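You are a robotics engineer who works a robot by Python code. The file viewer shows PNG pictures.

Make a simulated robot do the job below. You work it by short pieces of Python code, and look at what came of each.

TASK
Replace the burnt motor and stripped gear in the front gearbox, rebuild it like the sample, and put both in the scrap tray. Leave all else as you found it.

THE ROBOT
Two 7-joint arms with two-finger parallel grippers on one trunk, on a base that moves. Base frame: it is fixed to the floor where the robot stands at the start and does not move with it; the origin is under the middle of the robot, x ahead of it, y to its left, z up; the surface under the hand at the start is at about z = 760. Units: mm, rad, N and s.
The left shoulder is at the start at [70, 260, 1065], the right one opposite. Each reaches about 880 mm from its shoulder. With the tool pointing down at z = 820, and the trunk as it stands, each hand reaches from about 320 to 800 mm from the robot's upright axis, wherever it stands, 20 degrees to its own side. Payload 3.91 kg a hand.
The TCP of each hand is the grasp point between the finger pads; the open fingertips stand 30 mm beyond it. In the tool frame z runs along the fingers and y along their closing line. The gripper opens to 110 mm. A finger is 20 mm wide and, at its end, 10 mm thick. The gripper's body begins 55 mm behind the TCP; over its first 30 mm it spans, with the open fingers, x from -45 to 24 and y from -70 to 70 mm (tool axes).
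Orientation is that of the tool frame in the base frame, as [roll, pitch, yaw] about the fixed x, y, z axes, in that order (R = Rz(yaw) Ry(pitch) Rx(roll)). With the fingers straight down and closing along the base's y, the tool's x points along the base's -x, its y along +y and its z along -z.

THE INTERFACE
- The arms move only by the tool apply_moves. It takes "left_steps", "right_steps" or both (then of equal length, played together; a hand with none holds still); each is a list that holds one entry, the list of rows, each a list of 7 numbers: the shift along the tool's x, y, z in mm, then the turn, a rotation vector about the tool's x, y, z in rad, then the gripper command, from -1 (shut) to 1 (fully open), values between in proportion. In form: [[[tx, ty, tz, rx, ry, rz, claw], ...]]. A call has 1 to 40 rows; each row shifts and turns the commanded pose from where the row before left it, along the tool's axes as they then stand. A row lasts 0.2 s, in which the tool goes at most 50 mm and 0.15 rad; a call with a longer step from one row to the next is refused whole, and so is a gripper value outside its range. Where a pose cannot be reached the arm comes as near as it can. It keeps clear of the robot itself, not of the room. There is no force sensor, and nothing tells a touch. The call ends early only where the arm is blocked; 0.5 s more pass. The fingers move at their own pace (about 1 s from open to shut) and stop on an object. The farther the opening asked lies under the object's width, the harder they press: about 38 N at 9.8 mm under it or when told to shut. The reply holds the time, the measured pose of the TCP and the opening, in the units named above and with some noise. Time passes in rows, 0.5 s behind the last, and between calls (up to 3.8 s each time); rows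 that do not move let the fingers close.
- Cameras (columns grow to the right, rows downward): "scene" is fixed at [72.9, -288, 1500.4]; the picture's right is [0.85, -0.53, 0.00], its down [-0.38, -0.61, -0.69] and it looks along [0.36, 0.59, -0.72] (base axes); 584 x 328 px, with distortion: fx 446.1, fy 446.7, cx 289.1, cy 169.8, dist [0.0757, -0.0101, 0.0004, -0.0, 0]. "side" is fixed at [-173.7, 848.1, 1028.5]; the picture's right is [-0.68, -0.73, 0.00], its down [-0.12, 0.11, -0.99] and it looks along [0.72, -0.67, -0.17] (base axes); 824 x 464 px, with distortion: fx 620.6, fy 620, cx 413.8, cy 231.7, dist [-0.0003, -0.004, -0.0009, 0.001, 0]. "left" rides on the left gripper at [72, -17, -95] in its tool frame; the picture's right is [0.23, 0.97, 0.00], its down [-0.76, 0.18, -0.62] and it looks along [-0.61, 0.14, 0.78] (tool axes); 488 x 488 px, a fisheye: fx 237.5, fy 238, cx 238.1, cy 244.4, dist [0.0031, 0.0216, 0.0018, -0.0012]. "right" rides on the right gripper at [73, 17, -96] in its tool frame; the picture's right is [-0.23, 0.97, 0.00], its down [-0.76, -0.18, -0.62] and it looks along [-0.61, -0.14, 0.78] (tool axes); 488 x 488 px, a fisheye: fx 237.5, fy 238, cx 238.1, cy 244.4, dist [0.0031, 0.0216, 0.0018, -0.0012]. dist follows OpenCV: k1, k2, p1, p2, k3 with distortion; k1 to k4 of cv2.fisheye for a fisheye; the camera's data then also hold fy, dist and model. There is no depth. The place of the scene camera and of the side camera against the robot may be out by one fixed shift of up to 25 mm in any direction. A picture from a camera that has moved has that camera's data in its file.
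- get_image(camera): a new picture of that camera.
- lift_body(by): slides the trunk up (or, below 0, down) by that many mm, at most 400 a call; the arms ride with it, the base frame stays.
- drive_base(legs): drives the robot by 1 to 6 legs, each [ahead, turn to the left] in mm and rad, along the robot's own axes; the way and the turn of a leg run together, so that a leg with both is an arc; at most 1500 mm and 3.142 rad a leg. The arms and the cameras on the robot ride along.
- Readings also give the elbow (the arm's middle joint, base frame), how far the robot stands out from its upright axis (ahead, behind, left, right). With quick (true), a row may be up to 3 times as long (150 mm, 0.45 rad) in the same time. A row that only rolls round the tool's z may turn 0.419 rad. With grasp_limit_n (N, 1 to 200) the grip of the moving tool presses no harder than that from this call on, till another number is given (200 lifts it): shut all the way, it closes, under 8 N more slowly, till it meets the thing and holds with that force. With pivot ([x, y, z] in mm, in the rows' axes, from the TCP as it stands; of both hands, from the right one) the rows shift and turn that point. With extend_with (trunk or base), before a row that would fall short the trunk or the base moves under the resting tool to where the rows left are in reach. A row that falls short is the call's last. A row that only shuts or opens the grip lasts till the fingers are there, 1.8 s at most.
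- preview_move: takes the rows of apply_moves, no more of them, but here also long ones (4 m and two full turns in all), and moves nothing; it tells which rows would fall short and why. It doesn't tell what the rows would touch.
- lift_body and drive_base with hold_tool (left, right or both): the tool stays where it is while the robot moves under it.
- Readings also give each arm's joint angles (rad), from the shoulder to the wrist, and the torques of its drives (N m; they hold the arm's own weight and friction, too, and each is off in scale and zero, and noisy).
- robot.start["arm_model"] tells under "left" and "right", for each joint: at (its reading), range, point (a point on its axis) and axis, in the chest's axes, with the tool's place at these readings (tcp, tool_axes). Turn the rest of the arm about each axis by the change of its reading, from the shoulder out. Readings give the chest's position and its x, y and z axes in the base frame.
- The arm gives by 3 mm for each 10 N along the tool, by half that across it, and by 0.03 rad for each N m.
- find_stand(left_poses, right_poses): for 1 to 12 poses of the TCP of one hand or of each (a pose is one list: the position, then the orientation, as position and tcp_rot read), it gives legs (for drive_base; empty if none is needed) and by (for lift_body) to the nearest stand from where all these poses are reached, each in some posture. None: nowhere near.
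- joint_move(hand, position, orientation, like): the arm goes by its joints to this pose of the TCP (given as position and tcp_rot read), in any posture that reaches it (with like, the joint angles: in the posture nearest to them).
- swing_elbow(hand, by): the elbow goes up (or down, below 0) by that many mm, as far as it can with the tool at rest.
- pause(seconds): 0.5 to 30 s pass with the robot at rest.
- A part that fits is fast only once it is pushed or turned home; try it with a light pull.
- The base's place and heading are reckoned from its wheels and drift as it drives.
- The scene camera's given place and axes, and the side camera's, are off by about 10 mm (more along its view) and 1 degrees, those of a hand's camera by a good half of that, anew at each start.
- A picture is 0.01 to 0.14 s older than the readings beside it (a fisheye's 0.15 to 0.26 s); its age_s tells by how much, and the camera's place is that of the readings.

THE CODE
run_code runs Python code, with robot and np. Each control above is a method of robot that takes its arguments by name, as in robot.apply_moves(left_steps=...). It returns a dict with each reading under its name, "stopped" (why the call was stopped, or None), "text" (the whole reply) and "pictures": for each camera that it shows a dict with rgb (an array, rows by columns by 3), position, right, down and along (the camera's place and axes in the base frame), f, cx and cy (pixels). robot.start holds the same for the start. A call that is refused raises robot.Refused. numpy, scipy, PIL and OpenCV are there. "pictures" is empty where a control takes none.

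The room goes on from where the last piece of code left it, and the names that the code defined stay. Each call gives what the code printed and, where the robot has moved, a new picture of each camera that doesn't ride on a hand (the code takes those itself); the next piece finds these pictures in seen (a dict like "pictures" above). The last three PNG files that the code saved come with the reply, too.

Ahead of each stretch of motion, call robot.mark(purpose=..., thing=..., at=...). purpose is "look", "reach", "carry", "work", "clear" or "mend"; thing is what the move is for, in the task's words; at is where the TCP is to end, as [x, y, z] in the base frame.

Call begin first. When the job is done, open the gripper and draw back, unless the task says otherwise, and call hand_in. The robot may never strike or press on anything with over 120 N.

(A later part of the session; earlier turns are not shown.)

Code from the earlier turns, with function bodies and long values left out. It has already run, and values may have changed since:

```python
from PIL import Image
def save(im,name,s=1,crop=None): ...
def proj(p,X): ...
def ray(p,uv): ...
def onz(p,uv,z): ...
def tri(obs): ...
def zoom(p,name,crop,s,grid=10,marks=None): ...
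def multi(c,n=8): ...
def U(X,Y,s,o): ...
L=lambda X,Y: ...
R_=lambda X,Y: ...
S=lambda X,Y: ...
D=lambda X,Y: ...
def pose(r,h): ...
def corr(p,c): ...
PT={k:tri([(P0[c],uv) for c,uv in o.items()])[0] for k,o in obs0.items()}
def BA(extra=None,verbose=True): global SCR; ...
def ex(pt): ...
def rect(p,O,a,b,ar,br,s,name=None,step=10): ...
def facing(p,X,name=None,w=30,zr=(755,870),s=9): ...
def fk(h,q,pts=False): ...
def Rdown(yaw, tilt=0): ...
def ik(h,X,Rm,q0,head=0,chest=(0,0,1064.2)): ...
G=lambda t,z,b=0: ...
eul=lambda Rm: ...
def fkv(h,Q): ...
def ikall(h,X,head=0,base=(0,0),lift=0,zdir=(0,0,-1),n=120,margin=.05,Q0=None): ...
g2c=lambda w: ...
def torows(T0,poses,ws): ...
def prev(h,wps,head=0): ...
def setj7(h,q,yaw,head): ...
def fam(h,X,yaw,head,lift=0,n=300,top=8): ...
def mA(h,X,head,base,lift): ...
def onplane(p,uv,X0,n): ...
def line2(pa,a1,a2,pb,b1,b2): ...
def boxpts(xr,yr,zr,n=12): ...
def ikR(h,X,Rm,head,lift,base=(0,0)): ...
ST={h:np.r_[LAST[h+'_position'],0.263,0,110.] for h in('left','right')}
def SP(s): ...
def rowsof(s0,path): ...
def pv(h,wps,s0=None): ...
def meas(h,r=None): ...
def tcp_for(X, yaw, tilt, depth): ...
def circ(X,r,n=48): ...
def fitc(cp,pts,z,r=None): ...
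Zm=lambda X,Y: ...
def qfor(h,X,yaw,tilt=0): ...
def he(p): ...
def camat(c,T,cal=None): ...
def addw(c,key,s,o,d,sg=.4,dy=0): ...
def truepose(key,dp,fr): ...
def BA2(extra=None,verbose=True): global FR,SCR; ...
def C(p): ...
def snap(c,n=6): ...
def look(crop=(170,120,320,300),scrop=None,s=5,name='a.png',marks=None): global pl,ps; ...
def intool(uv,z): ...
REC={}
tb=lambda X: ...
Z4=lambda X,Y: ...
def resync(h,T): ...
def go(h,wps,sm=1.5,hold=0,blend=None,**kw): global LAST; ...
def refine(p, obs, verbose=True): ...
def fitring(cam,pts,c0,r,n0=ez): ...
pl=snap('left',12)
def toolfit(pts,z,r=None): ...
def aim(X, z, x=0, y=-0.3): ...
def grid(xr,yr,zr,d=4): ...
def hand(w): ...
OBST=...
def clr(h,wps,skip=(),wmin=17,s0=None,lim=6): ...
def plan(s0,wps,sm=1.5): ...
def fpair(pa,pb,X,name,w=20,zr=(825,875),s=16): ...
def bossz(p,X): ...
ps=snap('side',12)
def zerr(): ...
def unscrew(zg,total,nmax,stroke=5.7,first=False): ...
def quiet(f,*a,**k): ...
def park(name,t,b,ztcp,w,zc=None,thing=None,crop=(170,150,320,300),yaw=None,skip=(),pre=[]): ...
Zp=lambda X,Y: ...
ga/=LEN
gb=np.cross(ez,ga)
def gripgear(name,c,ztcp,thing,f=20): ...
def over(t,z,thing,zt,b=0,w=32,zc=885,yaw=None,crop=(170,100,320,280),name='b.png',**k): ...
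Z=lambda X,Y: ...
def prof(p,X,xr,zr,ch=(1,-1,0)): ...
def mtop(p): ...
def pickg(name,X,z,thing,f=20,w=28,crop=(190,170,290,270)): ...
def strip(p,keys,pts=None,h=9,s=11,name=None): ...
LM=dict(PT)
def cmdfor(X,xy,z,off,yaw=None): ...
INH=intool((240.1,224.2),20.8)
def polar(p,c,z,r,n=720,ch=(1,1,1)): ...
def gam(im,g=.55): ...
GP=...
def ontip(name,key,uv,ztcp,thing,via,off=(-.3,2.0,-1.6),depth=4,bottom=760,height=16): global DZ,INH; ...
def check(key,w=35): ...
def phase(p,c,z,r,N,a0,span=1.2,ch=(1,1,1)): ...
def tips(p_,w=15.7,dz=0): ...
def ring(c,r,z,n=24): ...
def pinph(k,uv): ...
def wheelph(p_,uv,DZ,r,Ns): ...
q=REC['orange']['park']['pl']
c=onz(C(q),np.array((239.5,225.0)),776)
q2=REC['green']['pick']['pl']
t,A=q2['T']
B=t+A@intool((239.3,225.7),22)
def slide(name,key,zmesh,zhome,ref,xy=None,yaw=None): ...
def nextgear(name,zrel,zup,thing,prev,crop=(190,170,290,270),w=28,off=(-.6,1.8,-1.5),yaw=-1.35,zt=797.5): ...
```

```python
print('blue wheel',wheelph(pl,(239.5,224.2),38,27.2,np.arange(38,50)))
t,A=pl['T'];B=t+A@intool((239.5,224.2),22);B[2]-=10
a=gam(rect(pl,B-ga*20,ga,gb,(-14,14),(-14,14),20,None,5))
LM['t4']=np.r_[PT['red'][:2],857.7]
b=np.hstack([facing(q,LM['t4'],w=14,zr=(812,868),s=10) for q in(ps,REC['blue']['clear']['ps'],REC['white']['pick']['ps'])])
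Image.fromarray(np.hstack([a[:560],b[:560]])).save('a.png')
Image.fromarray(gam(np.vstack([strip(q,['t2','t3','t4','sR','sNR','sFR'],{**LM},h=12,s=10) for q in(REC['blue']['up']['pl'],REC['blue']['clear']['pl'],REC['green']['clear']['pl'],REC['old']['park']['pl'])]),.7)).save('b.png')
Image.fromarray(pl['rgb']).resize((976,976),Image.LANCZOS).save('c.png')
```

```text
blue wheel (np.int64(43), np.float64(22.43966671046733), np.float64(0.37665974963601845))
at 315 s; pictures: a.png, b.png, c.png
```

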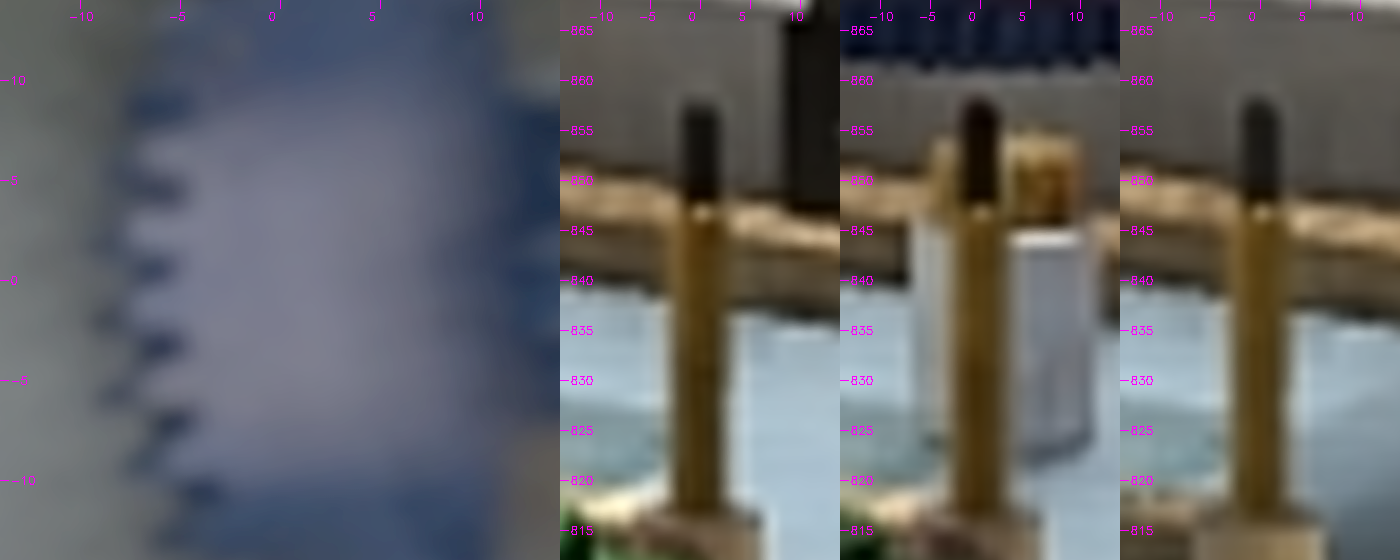

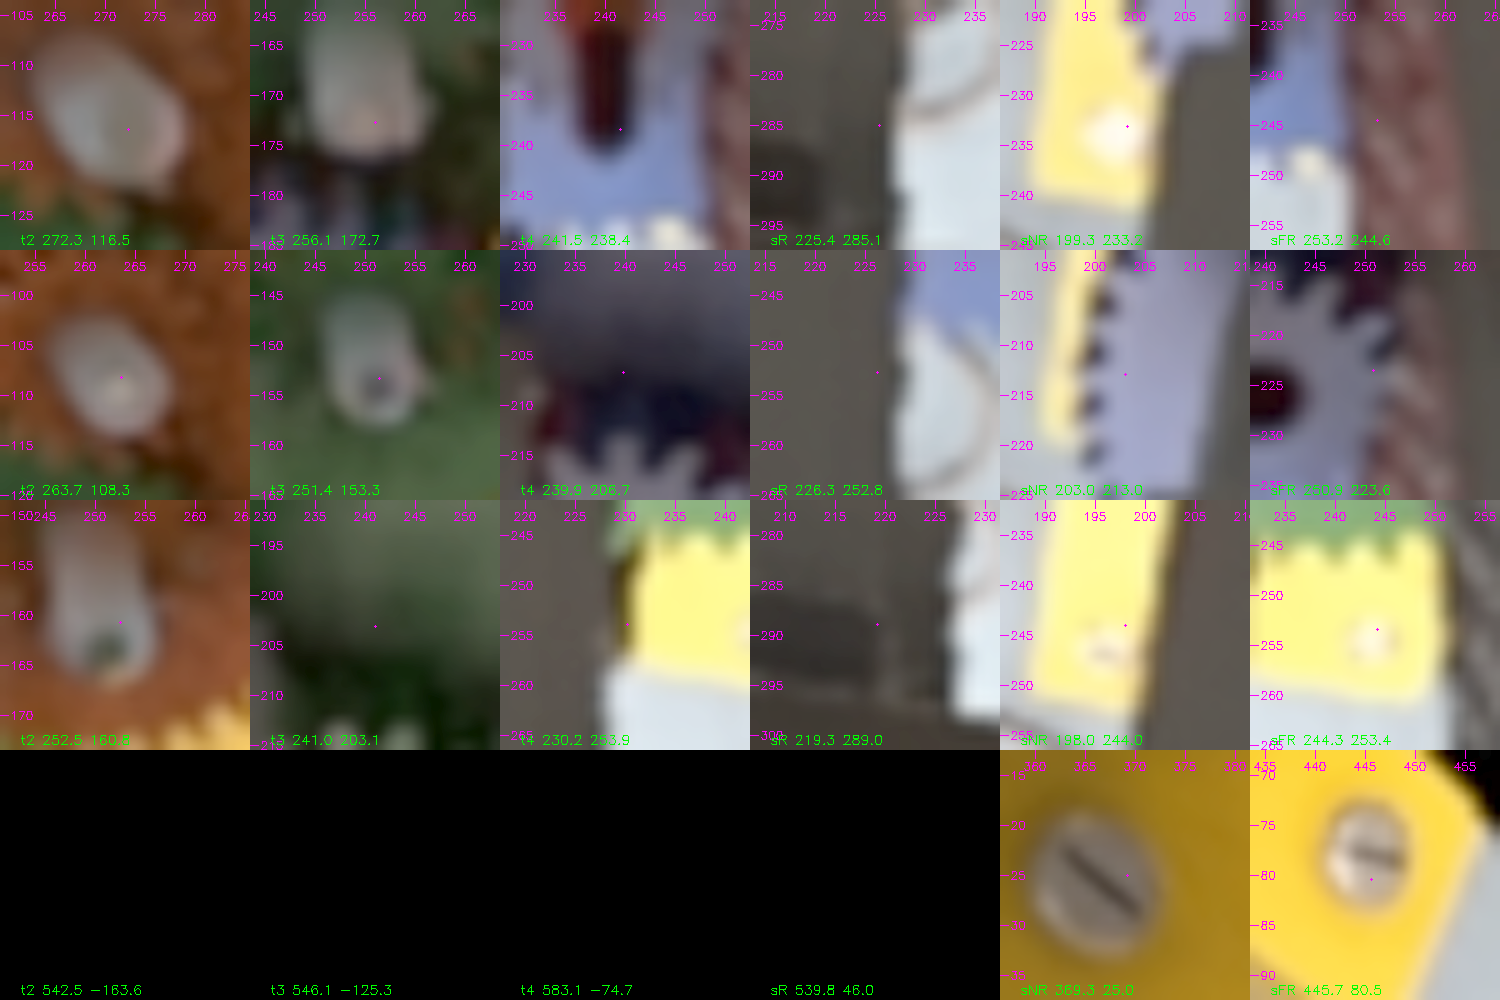

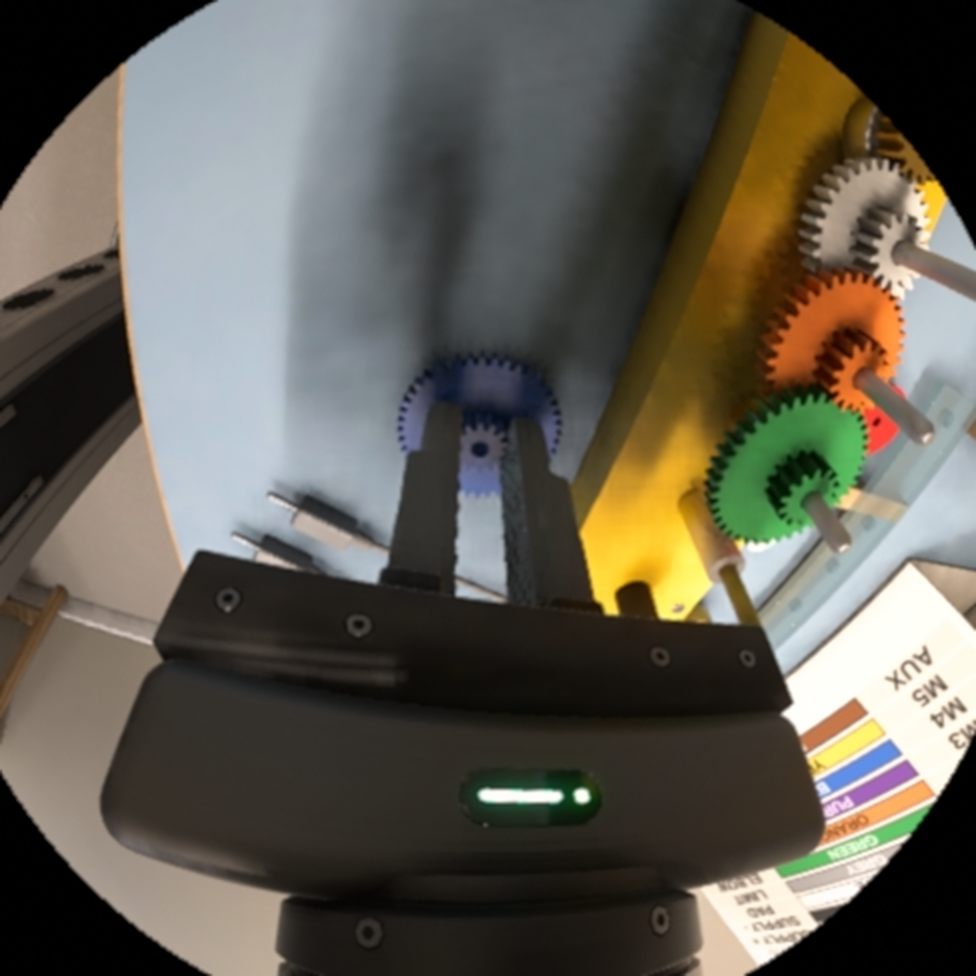

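```python
def ontip(name,key,uv,ztcp,thing,via,off=(-.3,2.0,-1.6),depth=4,bottom=760,height=16,yaw=None):
    global INH,DZ
    yaw=ST['left'][3] if yaw is None else yaw
    DZ=ztcp-bottom;INH=intool(uv,DZ-height);print('in hand',INH)
    p=cmdfor(LM[key],INH,LM[key][2]+DZ,off,yaw);print(p)
    W=via+[dict(p=p+[0,0,24],v=28,yaw=yaw,om=.145),dict(p=p+[0,0,5],v=9),dict(p=p+[0,0,-depth],v=2.5)]
    near=clr('left',W);assert all(v>1.5 for v in near.values())
    robot.mark(purpose='carry',thing=thing,at=list(p))
    go('left',W,sm=1.3,hold=1)
    check(key)
ks=['m','t1','t2','t3','t4','sNR','sFR']
ontip('blue','t4',(239.5,224.2),797.9,'blue gear',[dict(d=(0,0,20),v=12),dict(p=G(167,885,-76),v=32),dict(p=G(166,918,-45),v=28)],off=(-.5,1.8,-1.4),yaw=-1.405)
```

```text
in hand [-0.31 -0.55 21.9 ]
[366.62 263.03 897.  ]
   near: {'t4': 5.7}
left t 318.1 rows 15 cmd [366.62 263.03 893.    -1.41   0.     0.  ] err [-0.92  1.57 -1.3 ] [-3.  3.  1.] w 15.1 q [ 1.87  0.39 -2.    2.17 -1.16  0.06  1.64] tq [19.6   0.78  6.44 -1.25 -0.06 -0.07  0.21]
   T-ST [-0.73  2.03 -0.64] [-2.31  1.46  1.02]
at 318 s; pictures: scene, side, a.png, b.png, c.png
```

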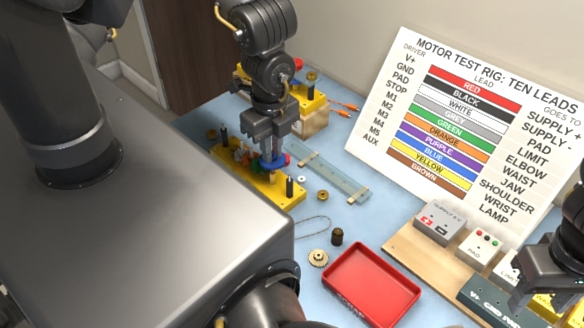

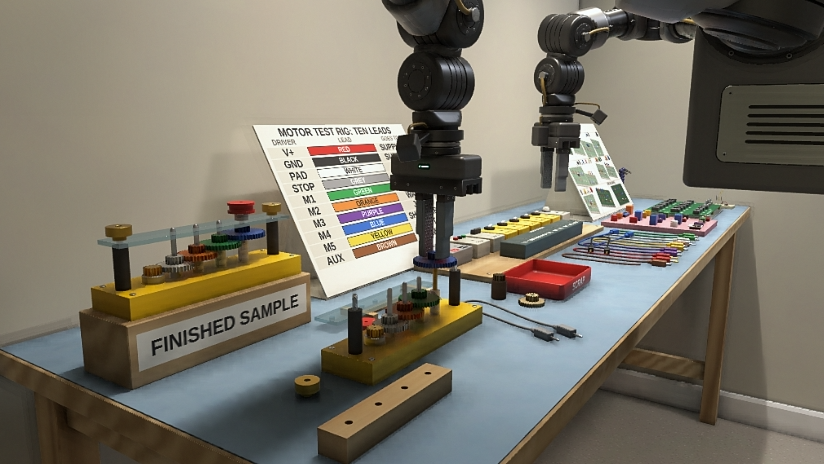

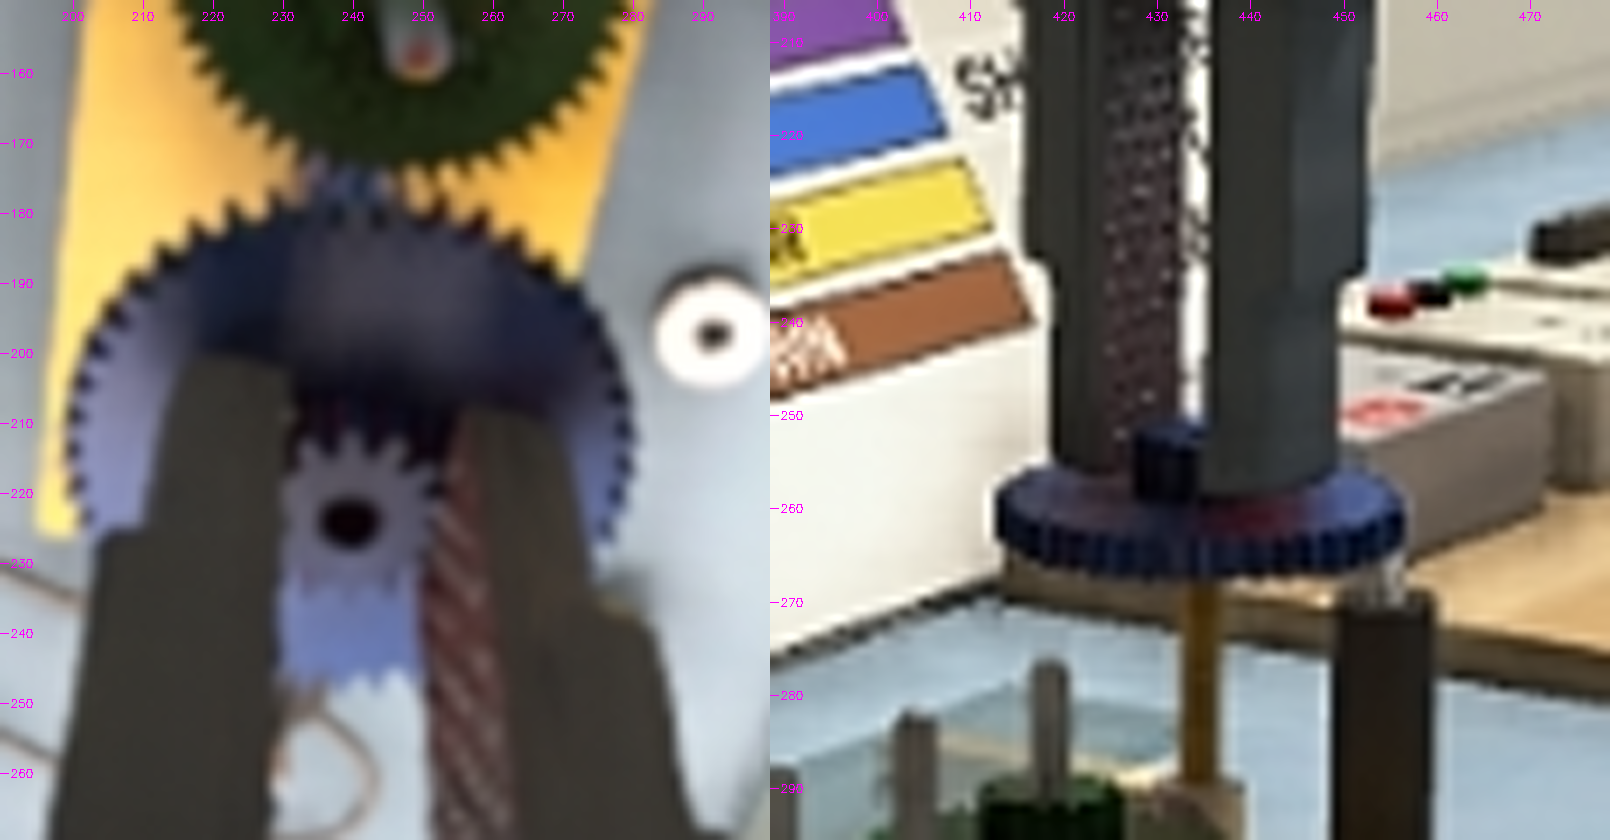

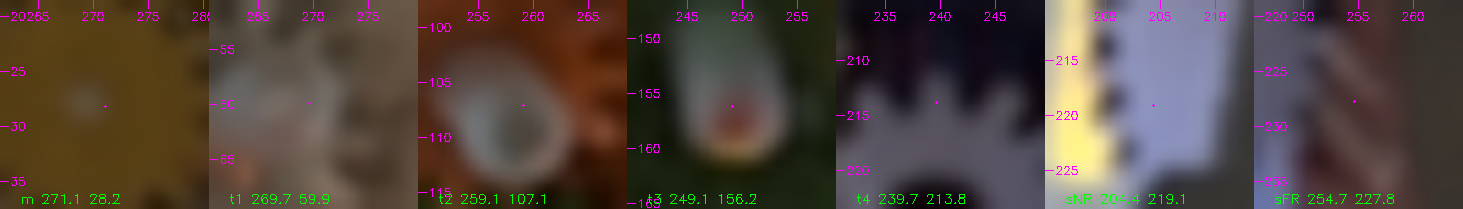

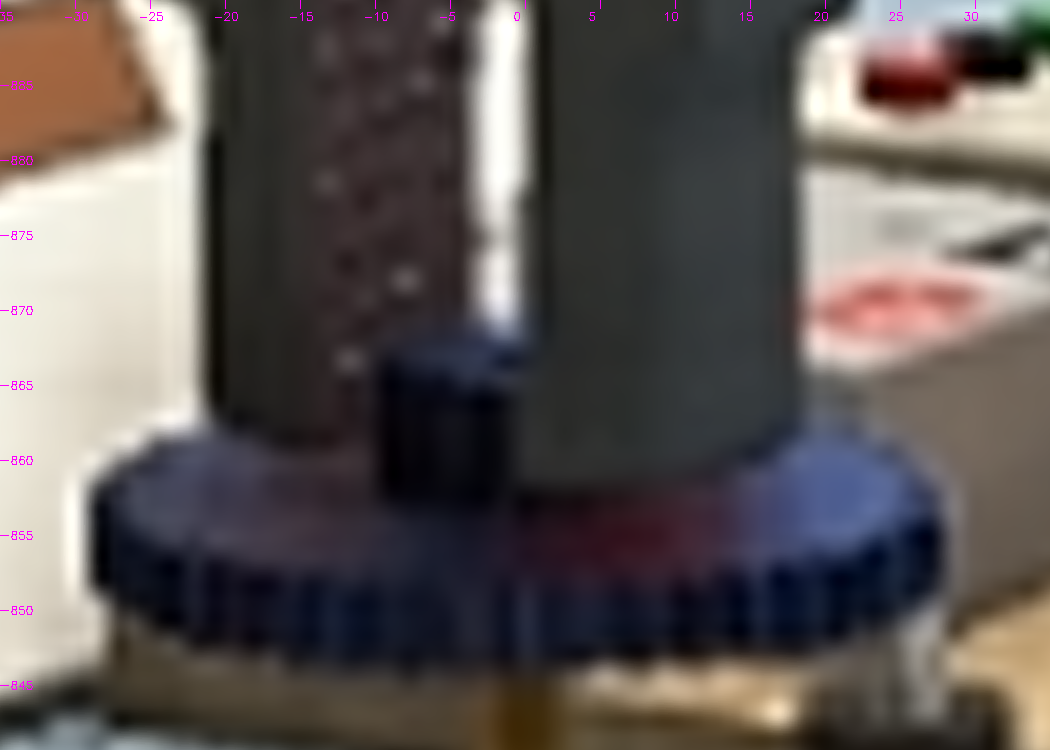

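```python
robot.mark(purpose='work',thing='blue gear',at=[366.4,262.8,858])
go('left',[dict(p=[366.4,262.75,885],v=2.5)],sm=1)
e=zerr();print(e)
if e<0.6: slide('blue','t4',866.5,858.5,'blue')
else: check('t4')
```

```text
left t 319.6 rows 5 cmd [366.4  262.75 885.    -1.41   0.     0.  ] err [-0.5   3.45 -0.8 ] [-3.  3. -1.] w 15.1 q [ 1.85  0.39 -2.01  2.17 -1.15  0.04  1.63] tq [19.4   0.57  6.13 -0.75 -0.1  -0.1   0.23]
-1.0913130427709348
left t 321.1 rows 6 cmd [366.4  262.75 862.5   -1.41   0.     0.  ] err [-0.4   1.95 -1.2 ] [-3.  3.  1.] w 15.1 q [ 1.8   0.38 -2.03  2.15 -1.15 -0.01  1.62] tq [20.5   1.1   7.06 -0.52 -0.14  0.06  0.22]
mesh -1.1733169404780028
left t 322.0 rows 4 cmd [366.4  262.75 856.3   -1.41   0.     0.  ] err [-0.1   2.05  0.2 ] [-3.  3.  1.] w 15.1 q [ 1.79  0.38 -2.03  2.14 -1.14 -0.02  1.61] tq [18.56  0.22  5.94 -0.93  0.   -0.18  0.28]
   T-ST [-0.63  2.43 -0.12] [-1.89  3.18  2.37]
at 322 s; pictures: scene, side, a.png, c.png
```

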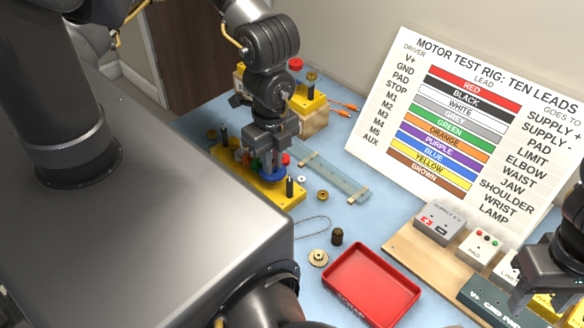

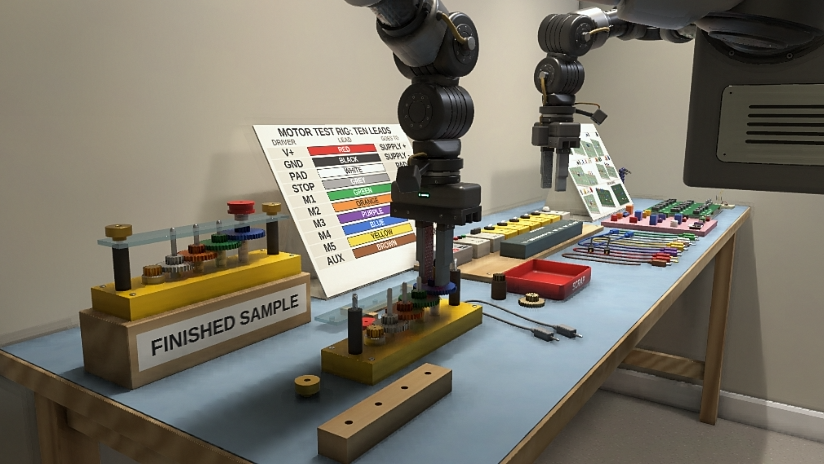

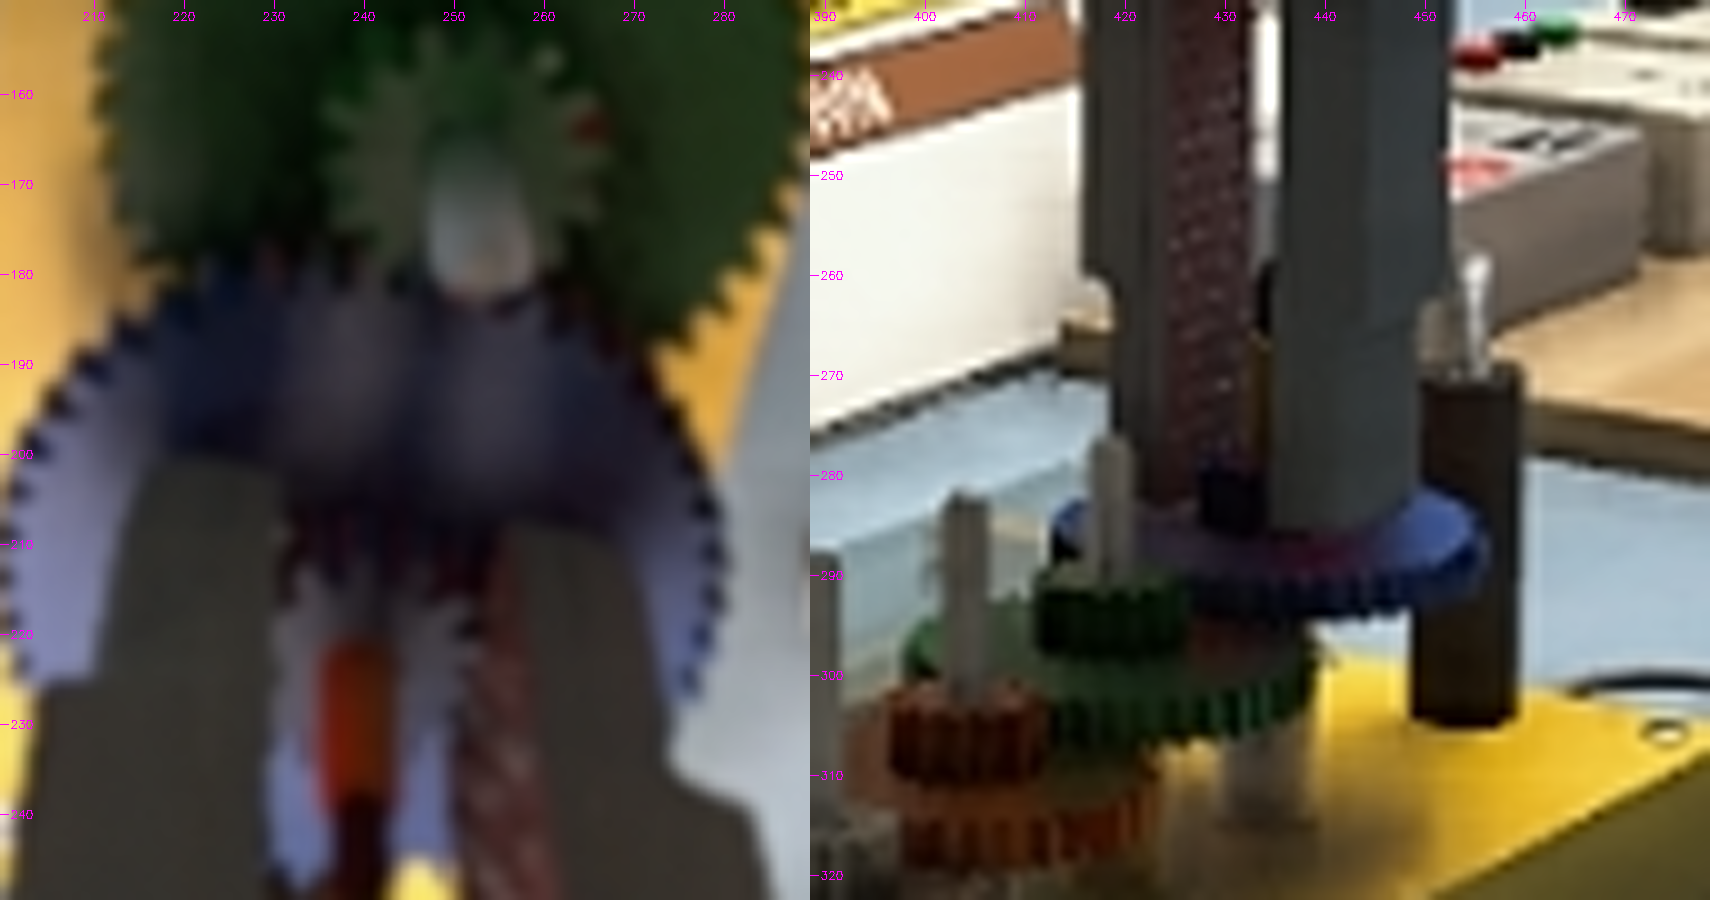

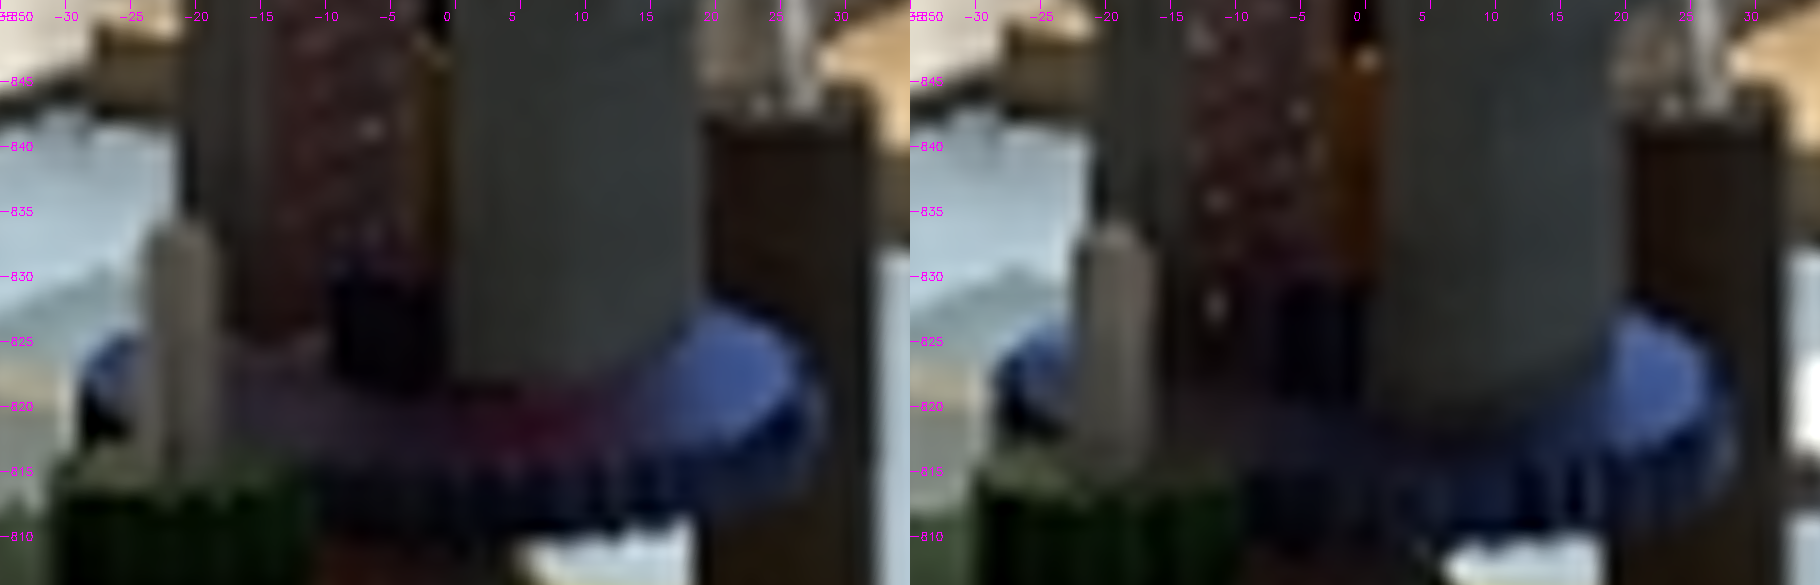

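```python
P=REC['plate']
Image.fromarray(np.hstack([gam(zoom(q,None,(180,10,340,300),3.4,20),.75) for q in(P['pl'],P['up38']['pl'],P['park']['pl'])])).save('a.png')
Image.fromarray(np.vstack([zoom(q,None,(320,225,490,325),7,10) for q in(P['ps'],P['up38']['ps'])])).save('b.png')
for k in('up8','up38','park'): print(P[k]['ST'],P[k]['pl']['T'][0])
print(P['ST'],P['pl']['T'][0])
```

```text
[353.01 318.03 868.3   -1.35   0.     0.  ] [351.56 318.96 865.36]
[353.5  318.14 898.3   -1.35   0.     0.  ] [353.06 320.2  897.03]
[493.79 246.26 794.8   -1.35   0.    52.  ] [493.8  247.62 793.22]
[353.01 318.03 860.3   -1.35   0.     0.  ] [352.67 318.68 858.22]
at 322 s; pictures: a.png, b.png
```

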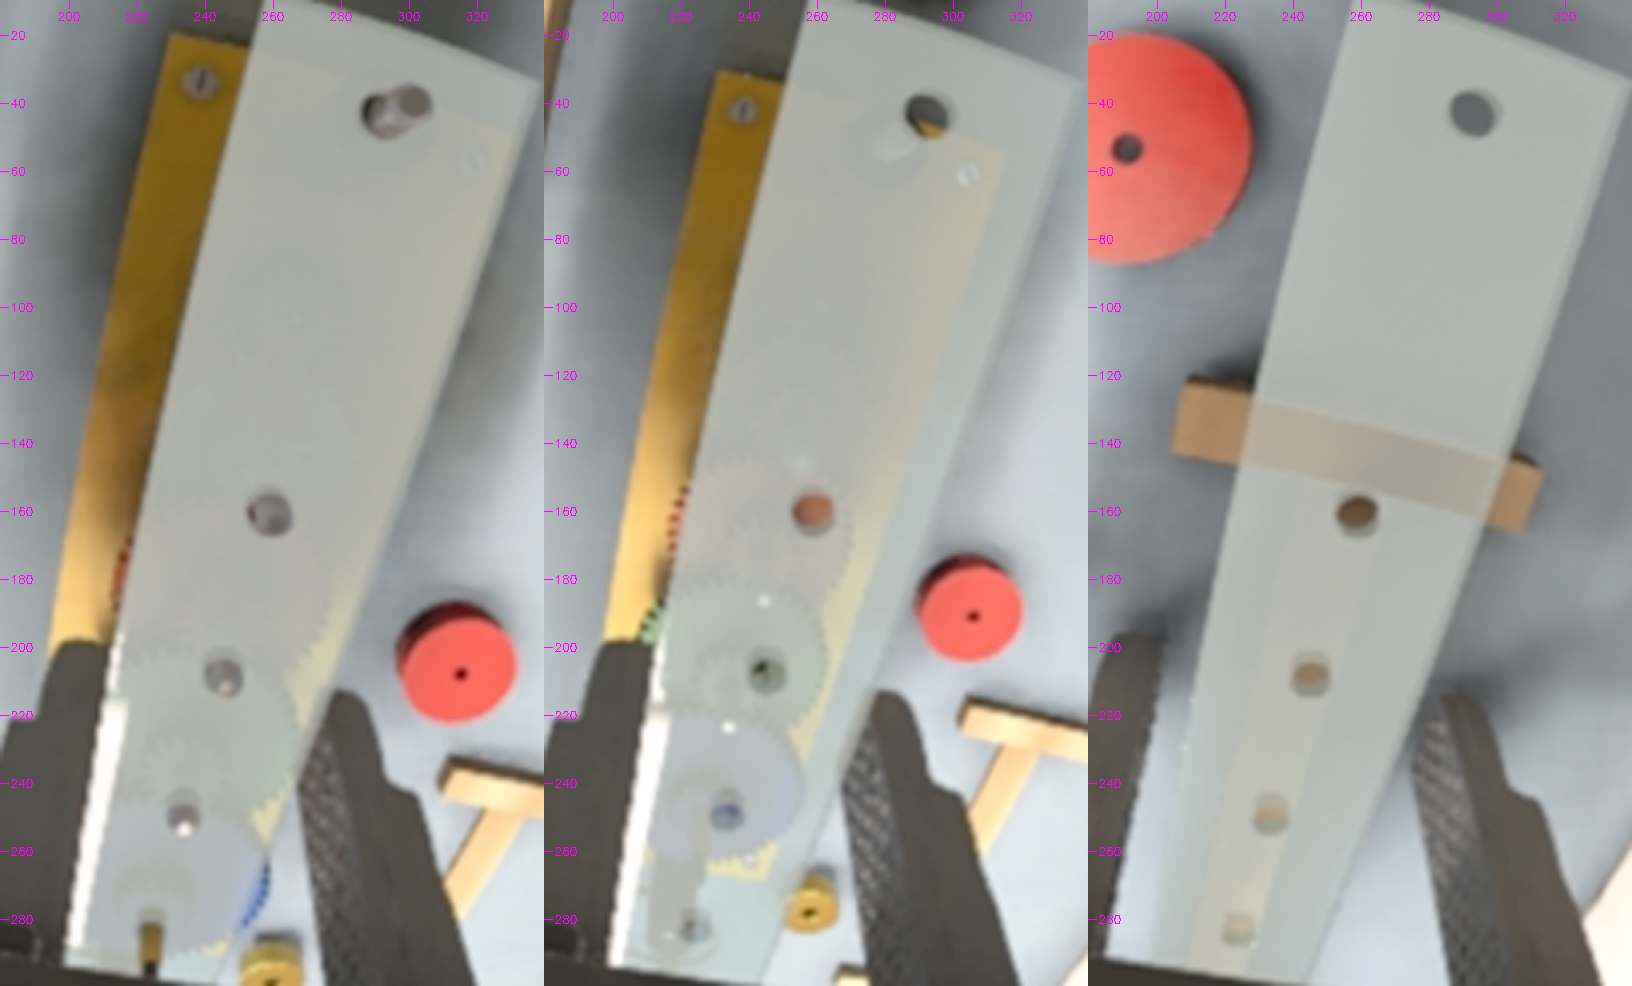

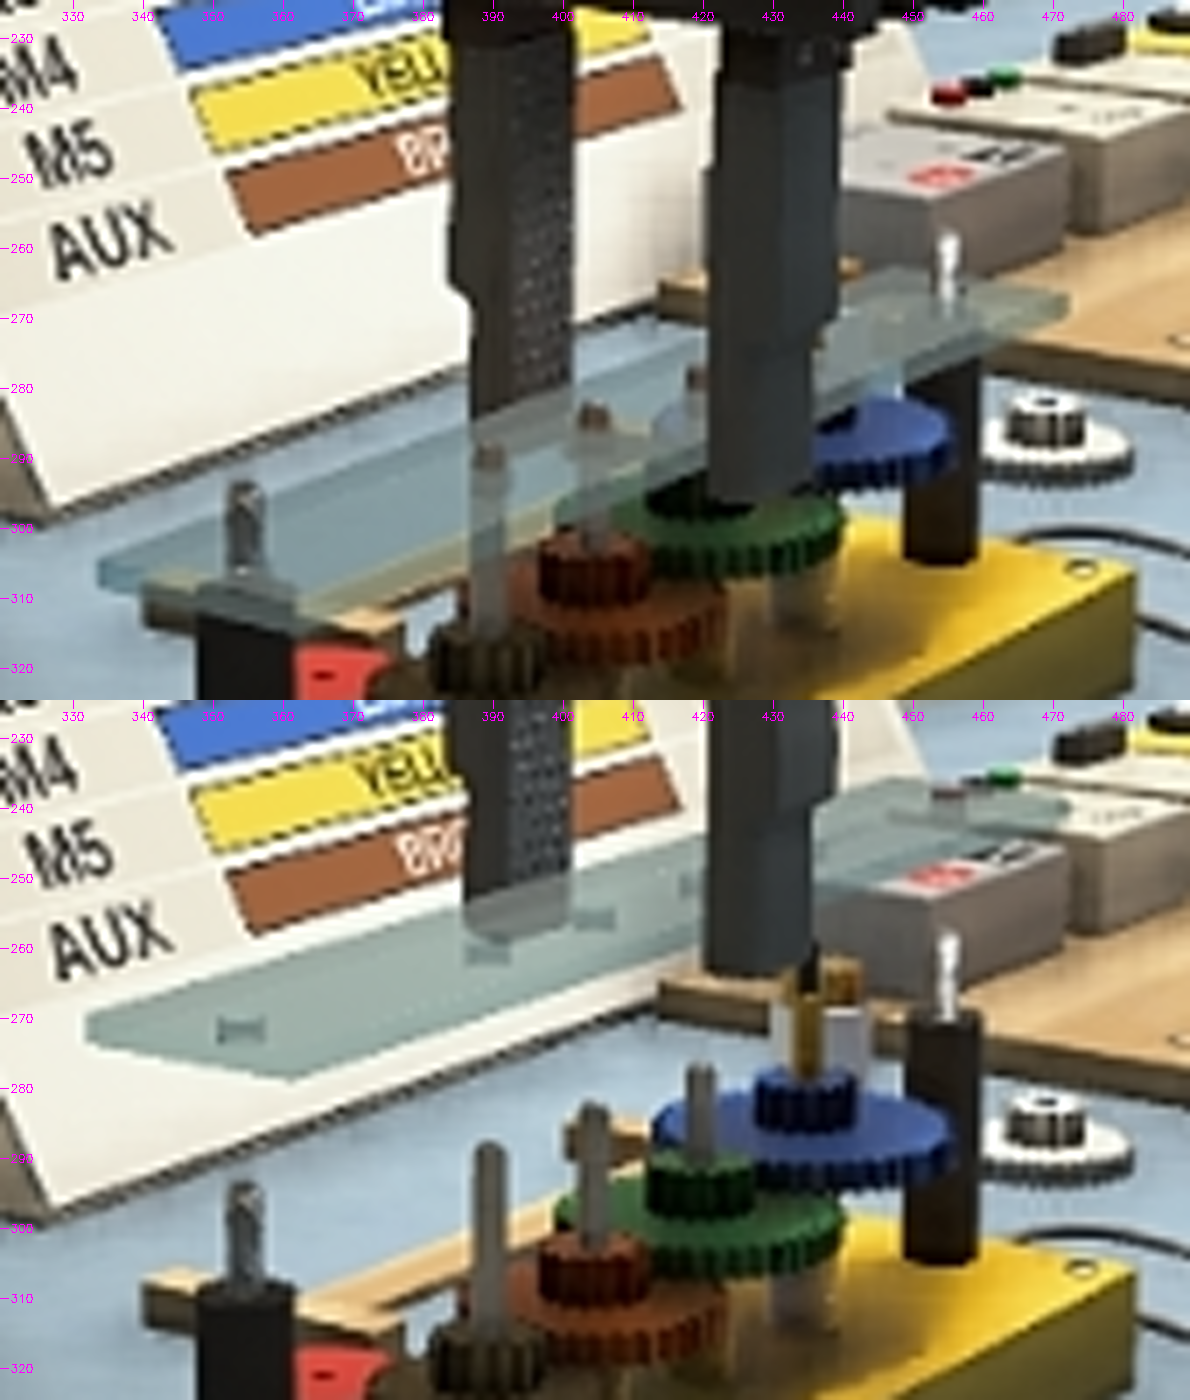

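```python
robot.mark(purpose='clear',thing='blue gear',at=[366.4,262.8,897])
go('left',[dict(z=857.2,w=28,n=1)],sm=0)
look(crop=(190,150,300,260),s=7,name='b.png')
p=P['park']['ST'][:3]+[0,-.4,0]
s=ST['left'][:3]
W=[dict(d=(0,0,12),v=10),dict(z=900,v=24),dict(p=np.r_[s[:2]*.3+p[:2]*.7,880],v=32,yaw=-1.35,w=52),dict(p=p+[0,0,40],v=28),dict(p=p+[0,0,8],v=16),dict(p=p,v=4.5)]
near=clr('left',W,skip=('platep',))
robot.mark(purpose='reach',thing='plate',at=list(p))
go('left',W,sm=1.3)
go('left',[dict(w=0,n=1)],sm=0,grasp_limit_n=25)
look(crop=(180,10,340,300),s=3.4,name='a.png');P['pick']=dict(ST=ST['left'].copy(),pl=pl,ps=ps)
OBST.pop('platep');OBST['blue']=(165.2,0,28,817,823);OBST['bluepin']=(165.2,0,9,823,833)
Image.fromarray(np.vstack([zoom(q,None,(340,250,470,335),9,10) for q in(ps,P['up38']['ps'])])).save('c.png')
```

```text
left t 322.6 rows 1 cmd [366.4  262.75 857.2   -1.41   0.    28.  ] err [ 0.1   1.95 -1.  ] [-3.  3.  1.] w 28.2 q [ 1.79  0.38 -2.03  2.14 -1.15 -0.02  1.61] tq [20.11  0.76  6.68 -0.62 -0.1  -0.02  0.17]
   T-ST [-0.49  2.31 -1.34] [-1.57  3.24  2.35]
   near: {'t4': 2.2}
left t 325.6 rows 13 cmd [493.79 245.86 794.8   -1.35   0.    52.  ] err [-1.09  2.64  0.3 ] [-0. -4. -2.] w 52.3 q [ 1.66  0.17 -2.1   1.52 -1.06  0.1   1.31] tq [23.95  0.82  6.68 -2.33 -0.19  0.03  0.21]
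left t 326.7 rows 1 cmd [493.79 245.86 794.8   -1.35   0.     0.  ] err [0.01 3.44 0.8 ] [-0. -4. -2.] w 39.5 q [ 1.66  0.17 -2.1   1.52 -1.06  0.11  1.31] tq [23.79  0.69  6.31 -1.73 -0.23 -0.04  0.19]
   T-ST [-0.43  3.27  0.06] [ 0.84 -2.99 -1.2 ]
at 327 s; pictures: scene, side, b.png, a.png, c.png
```

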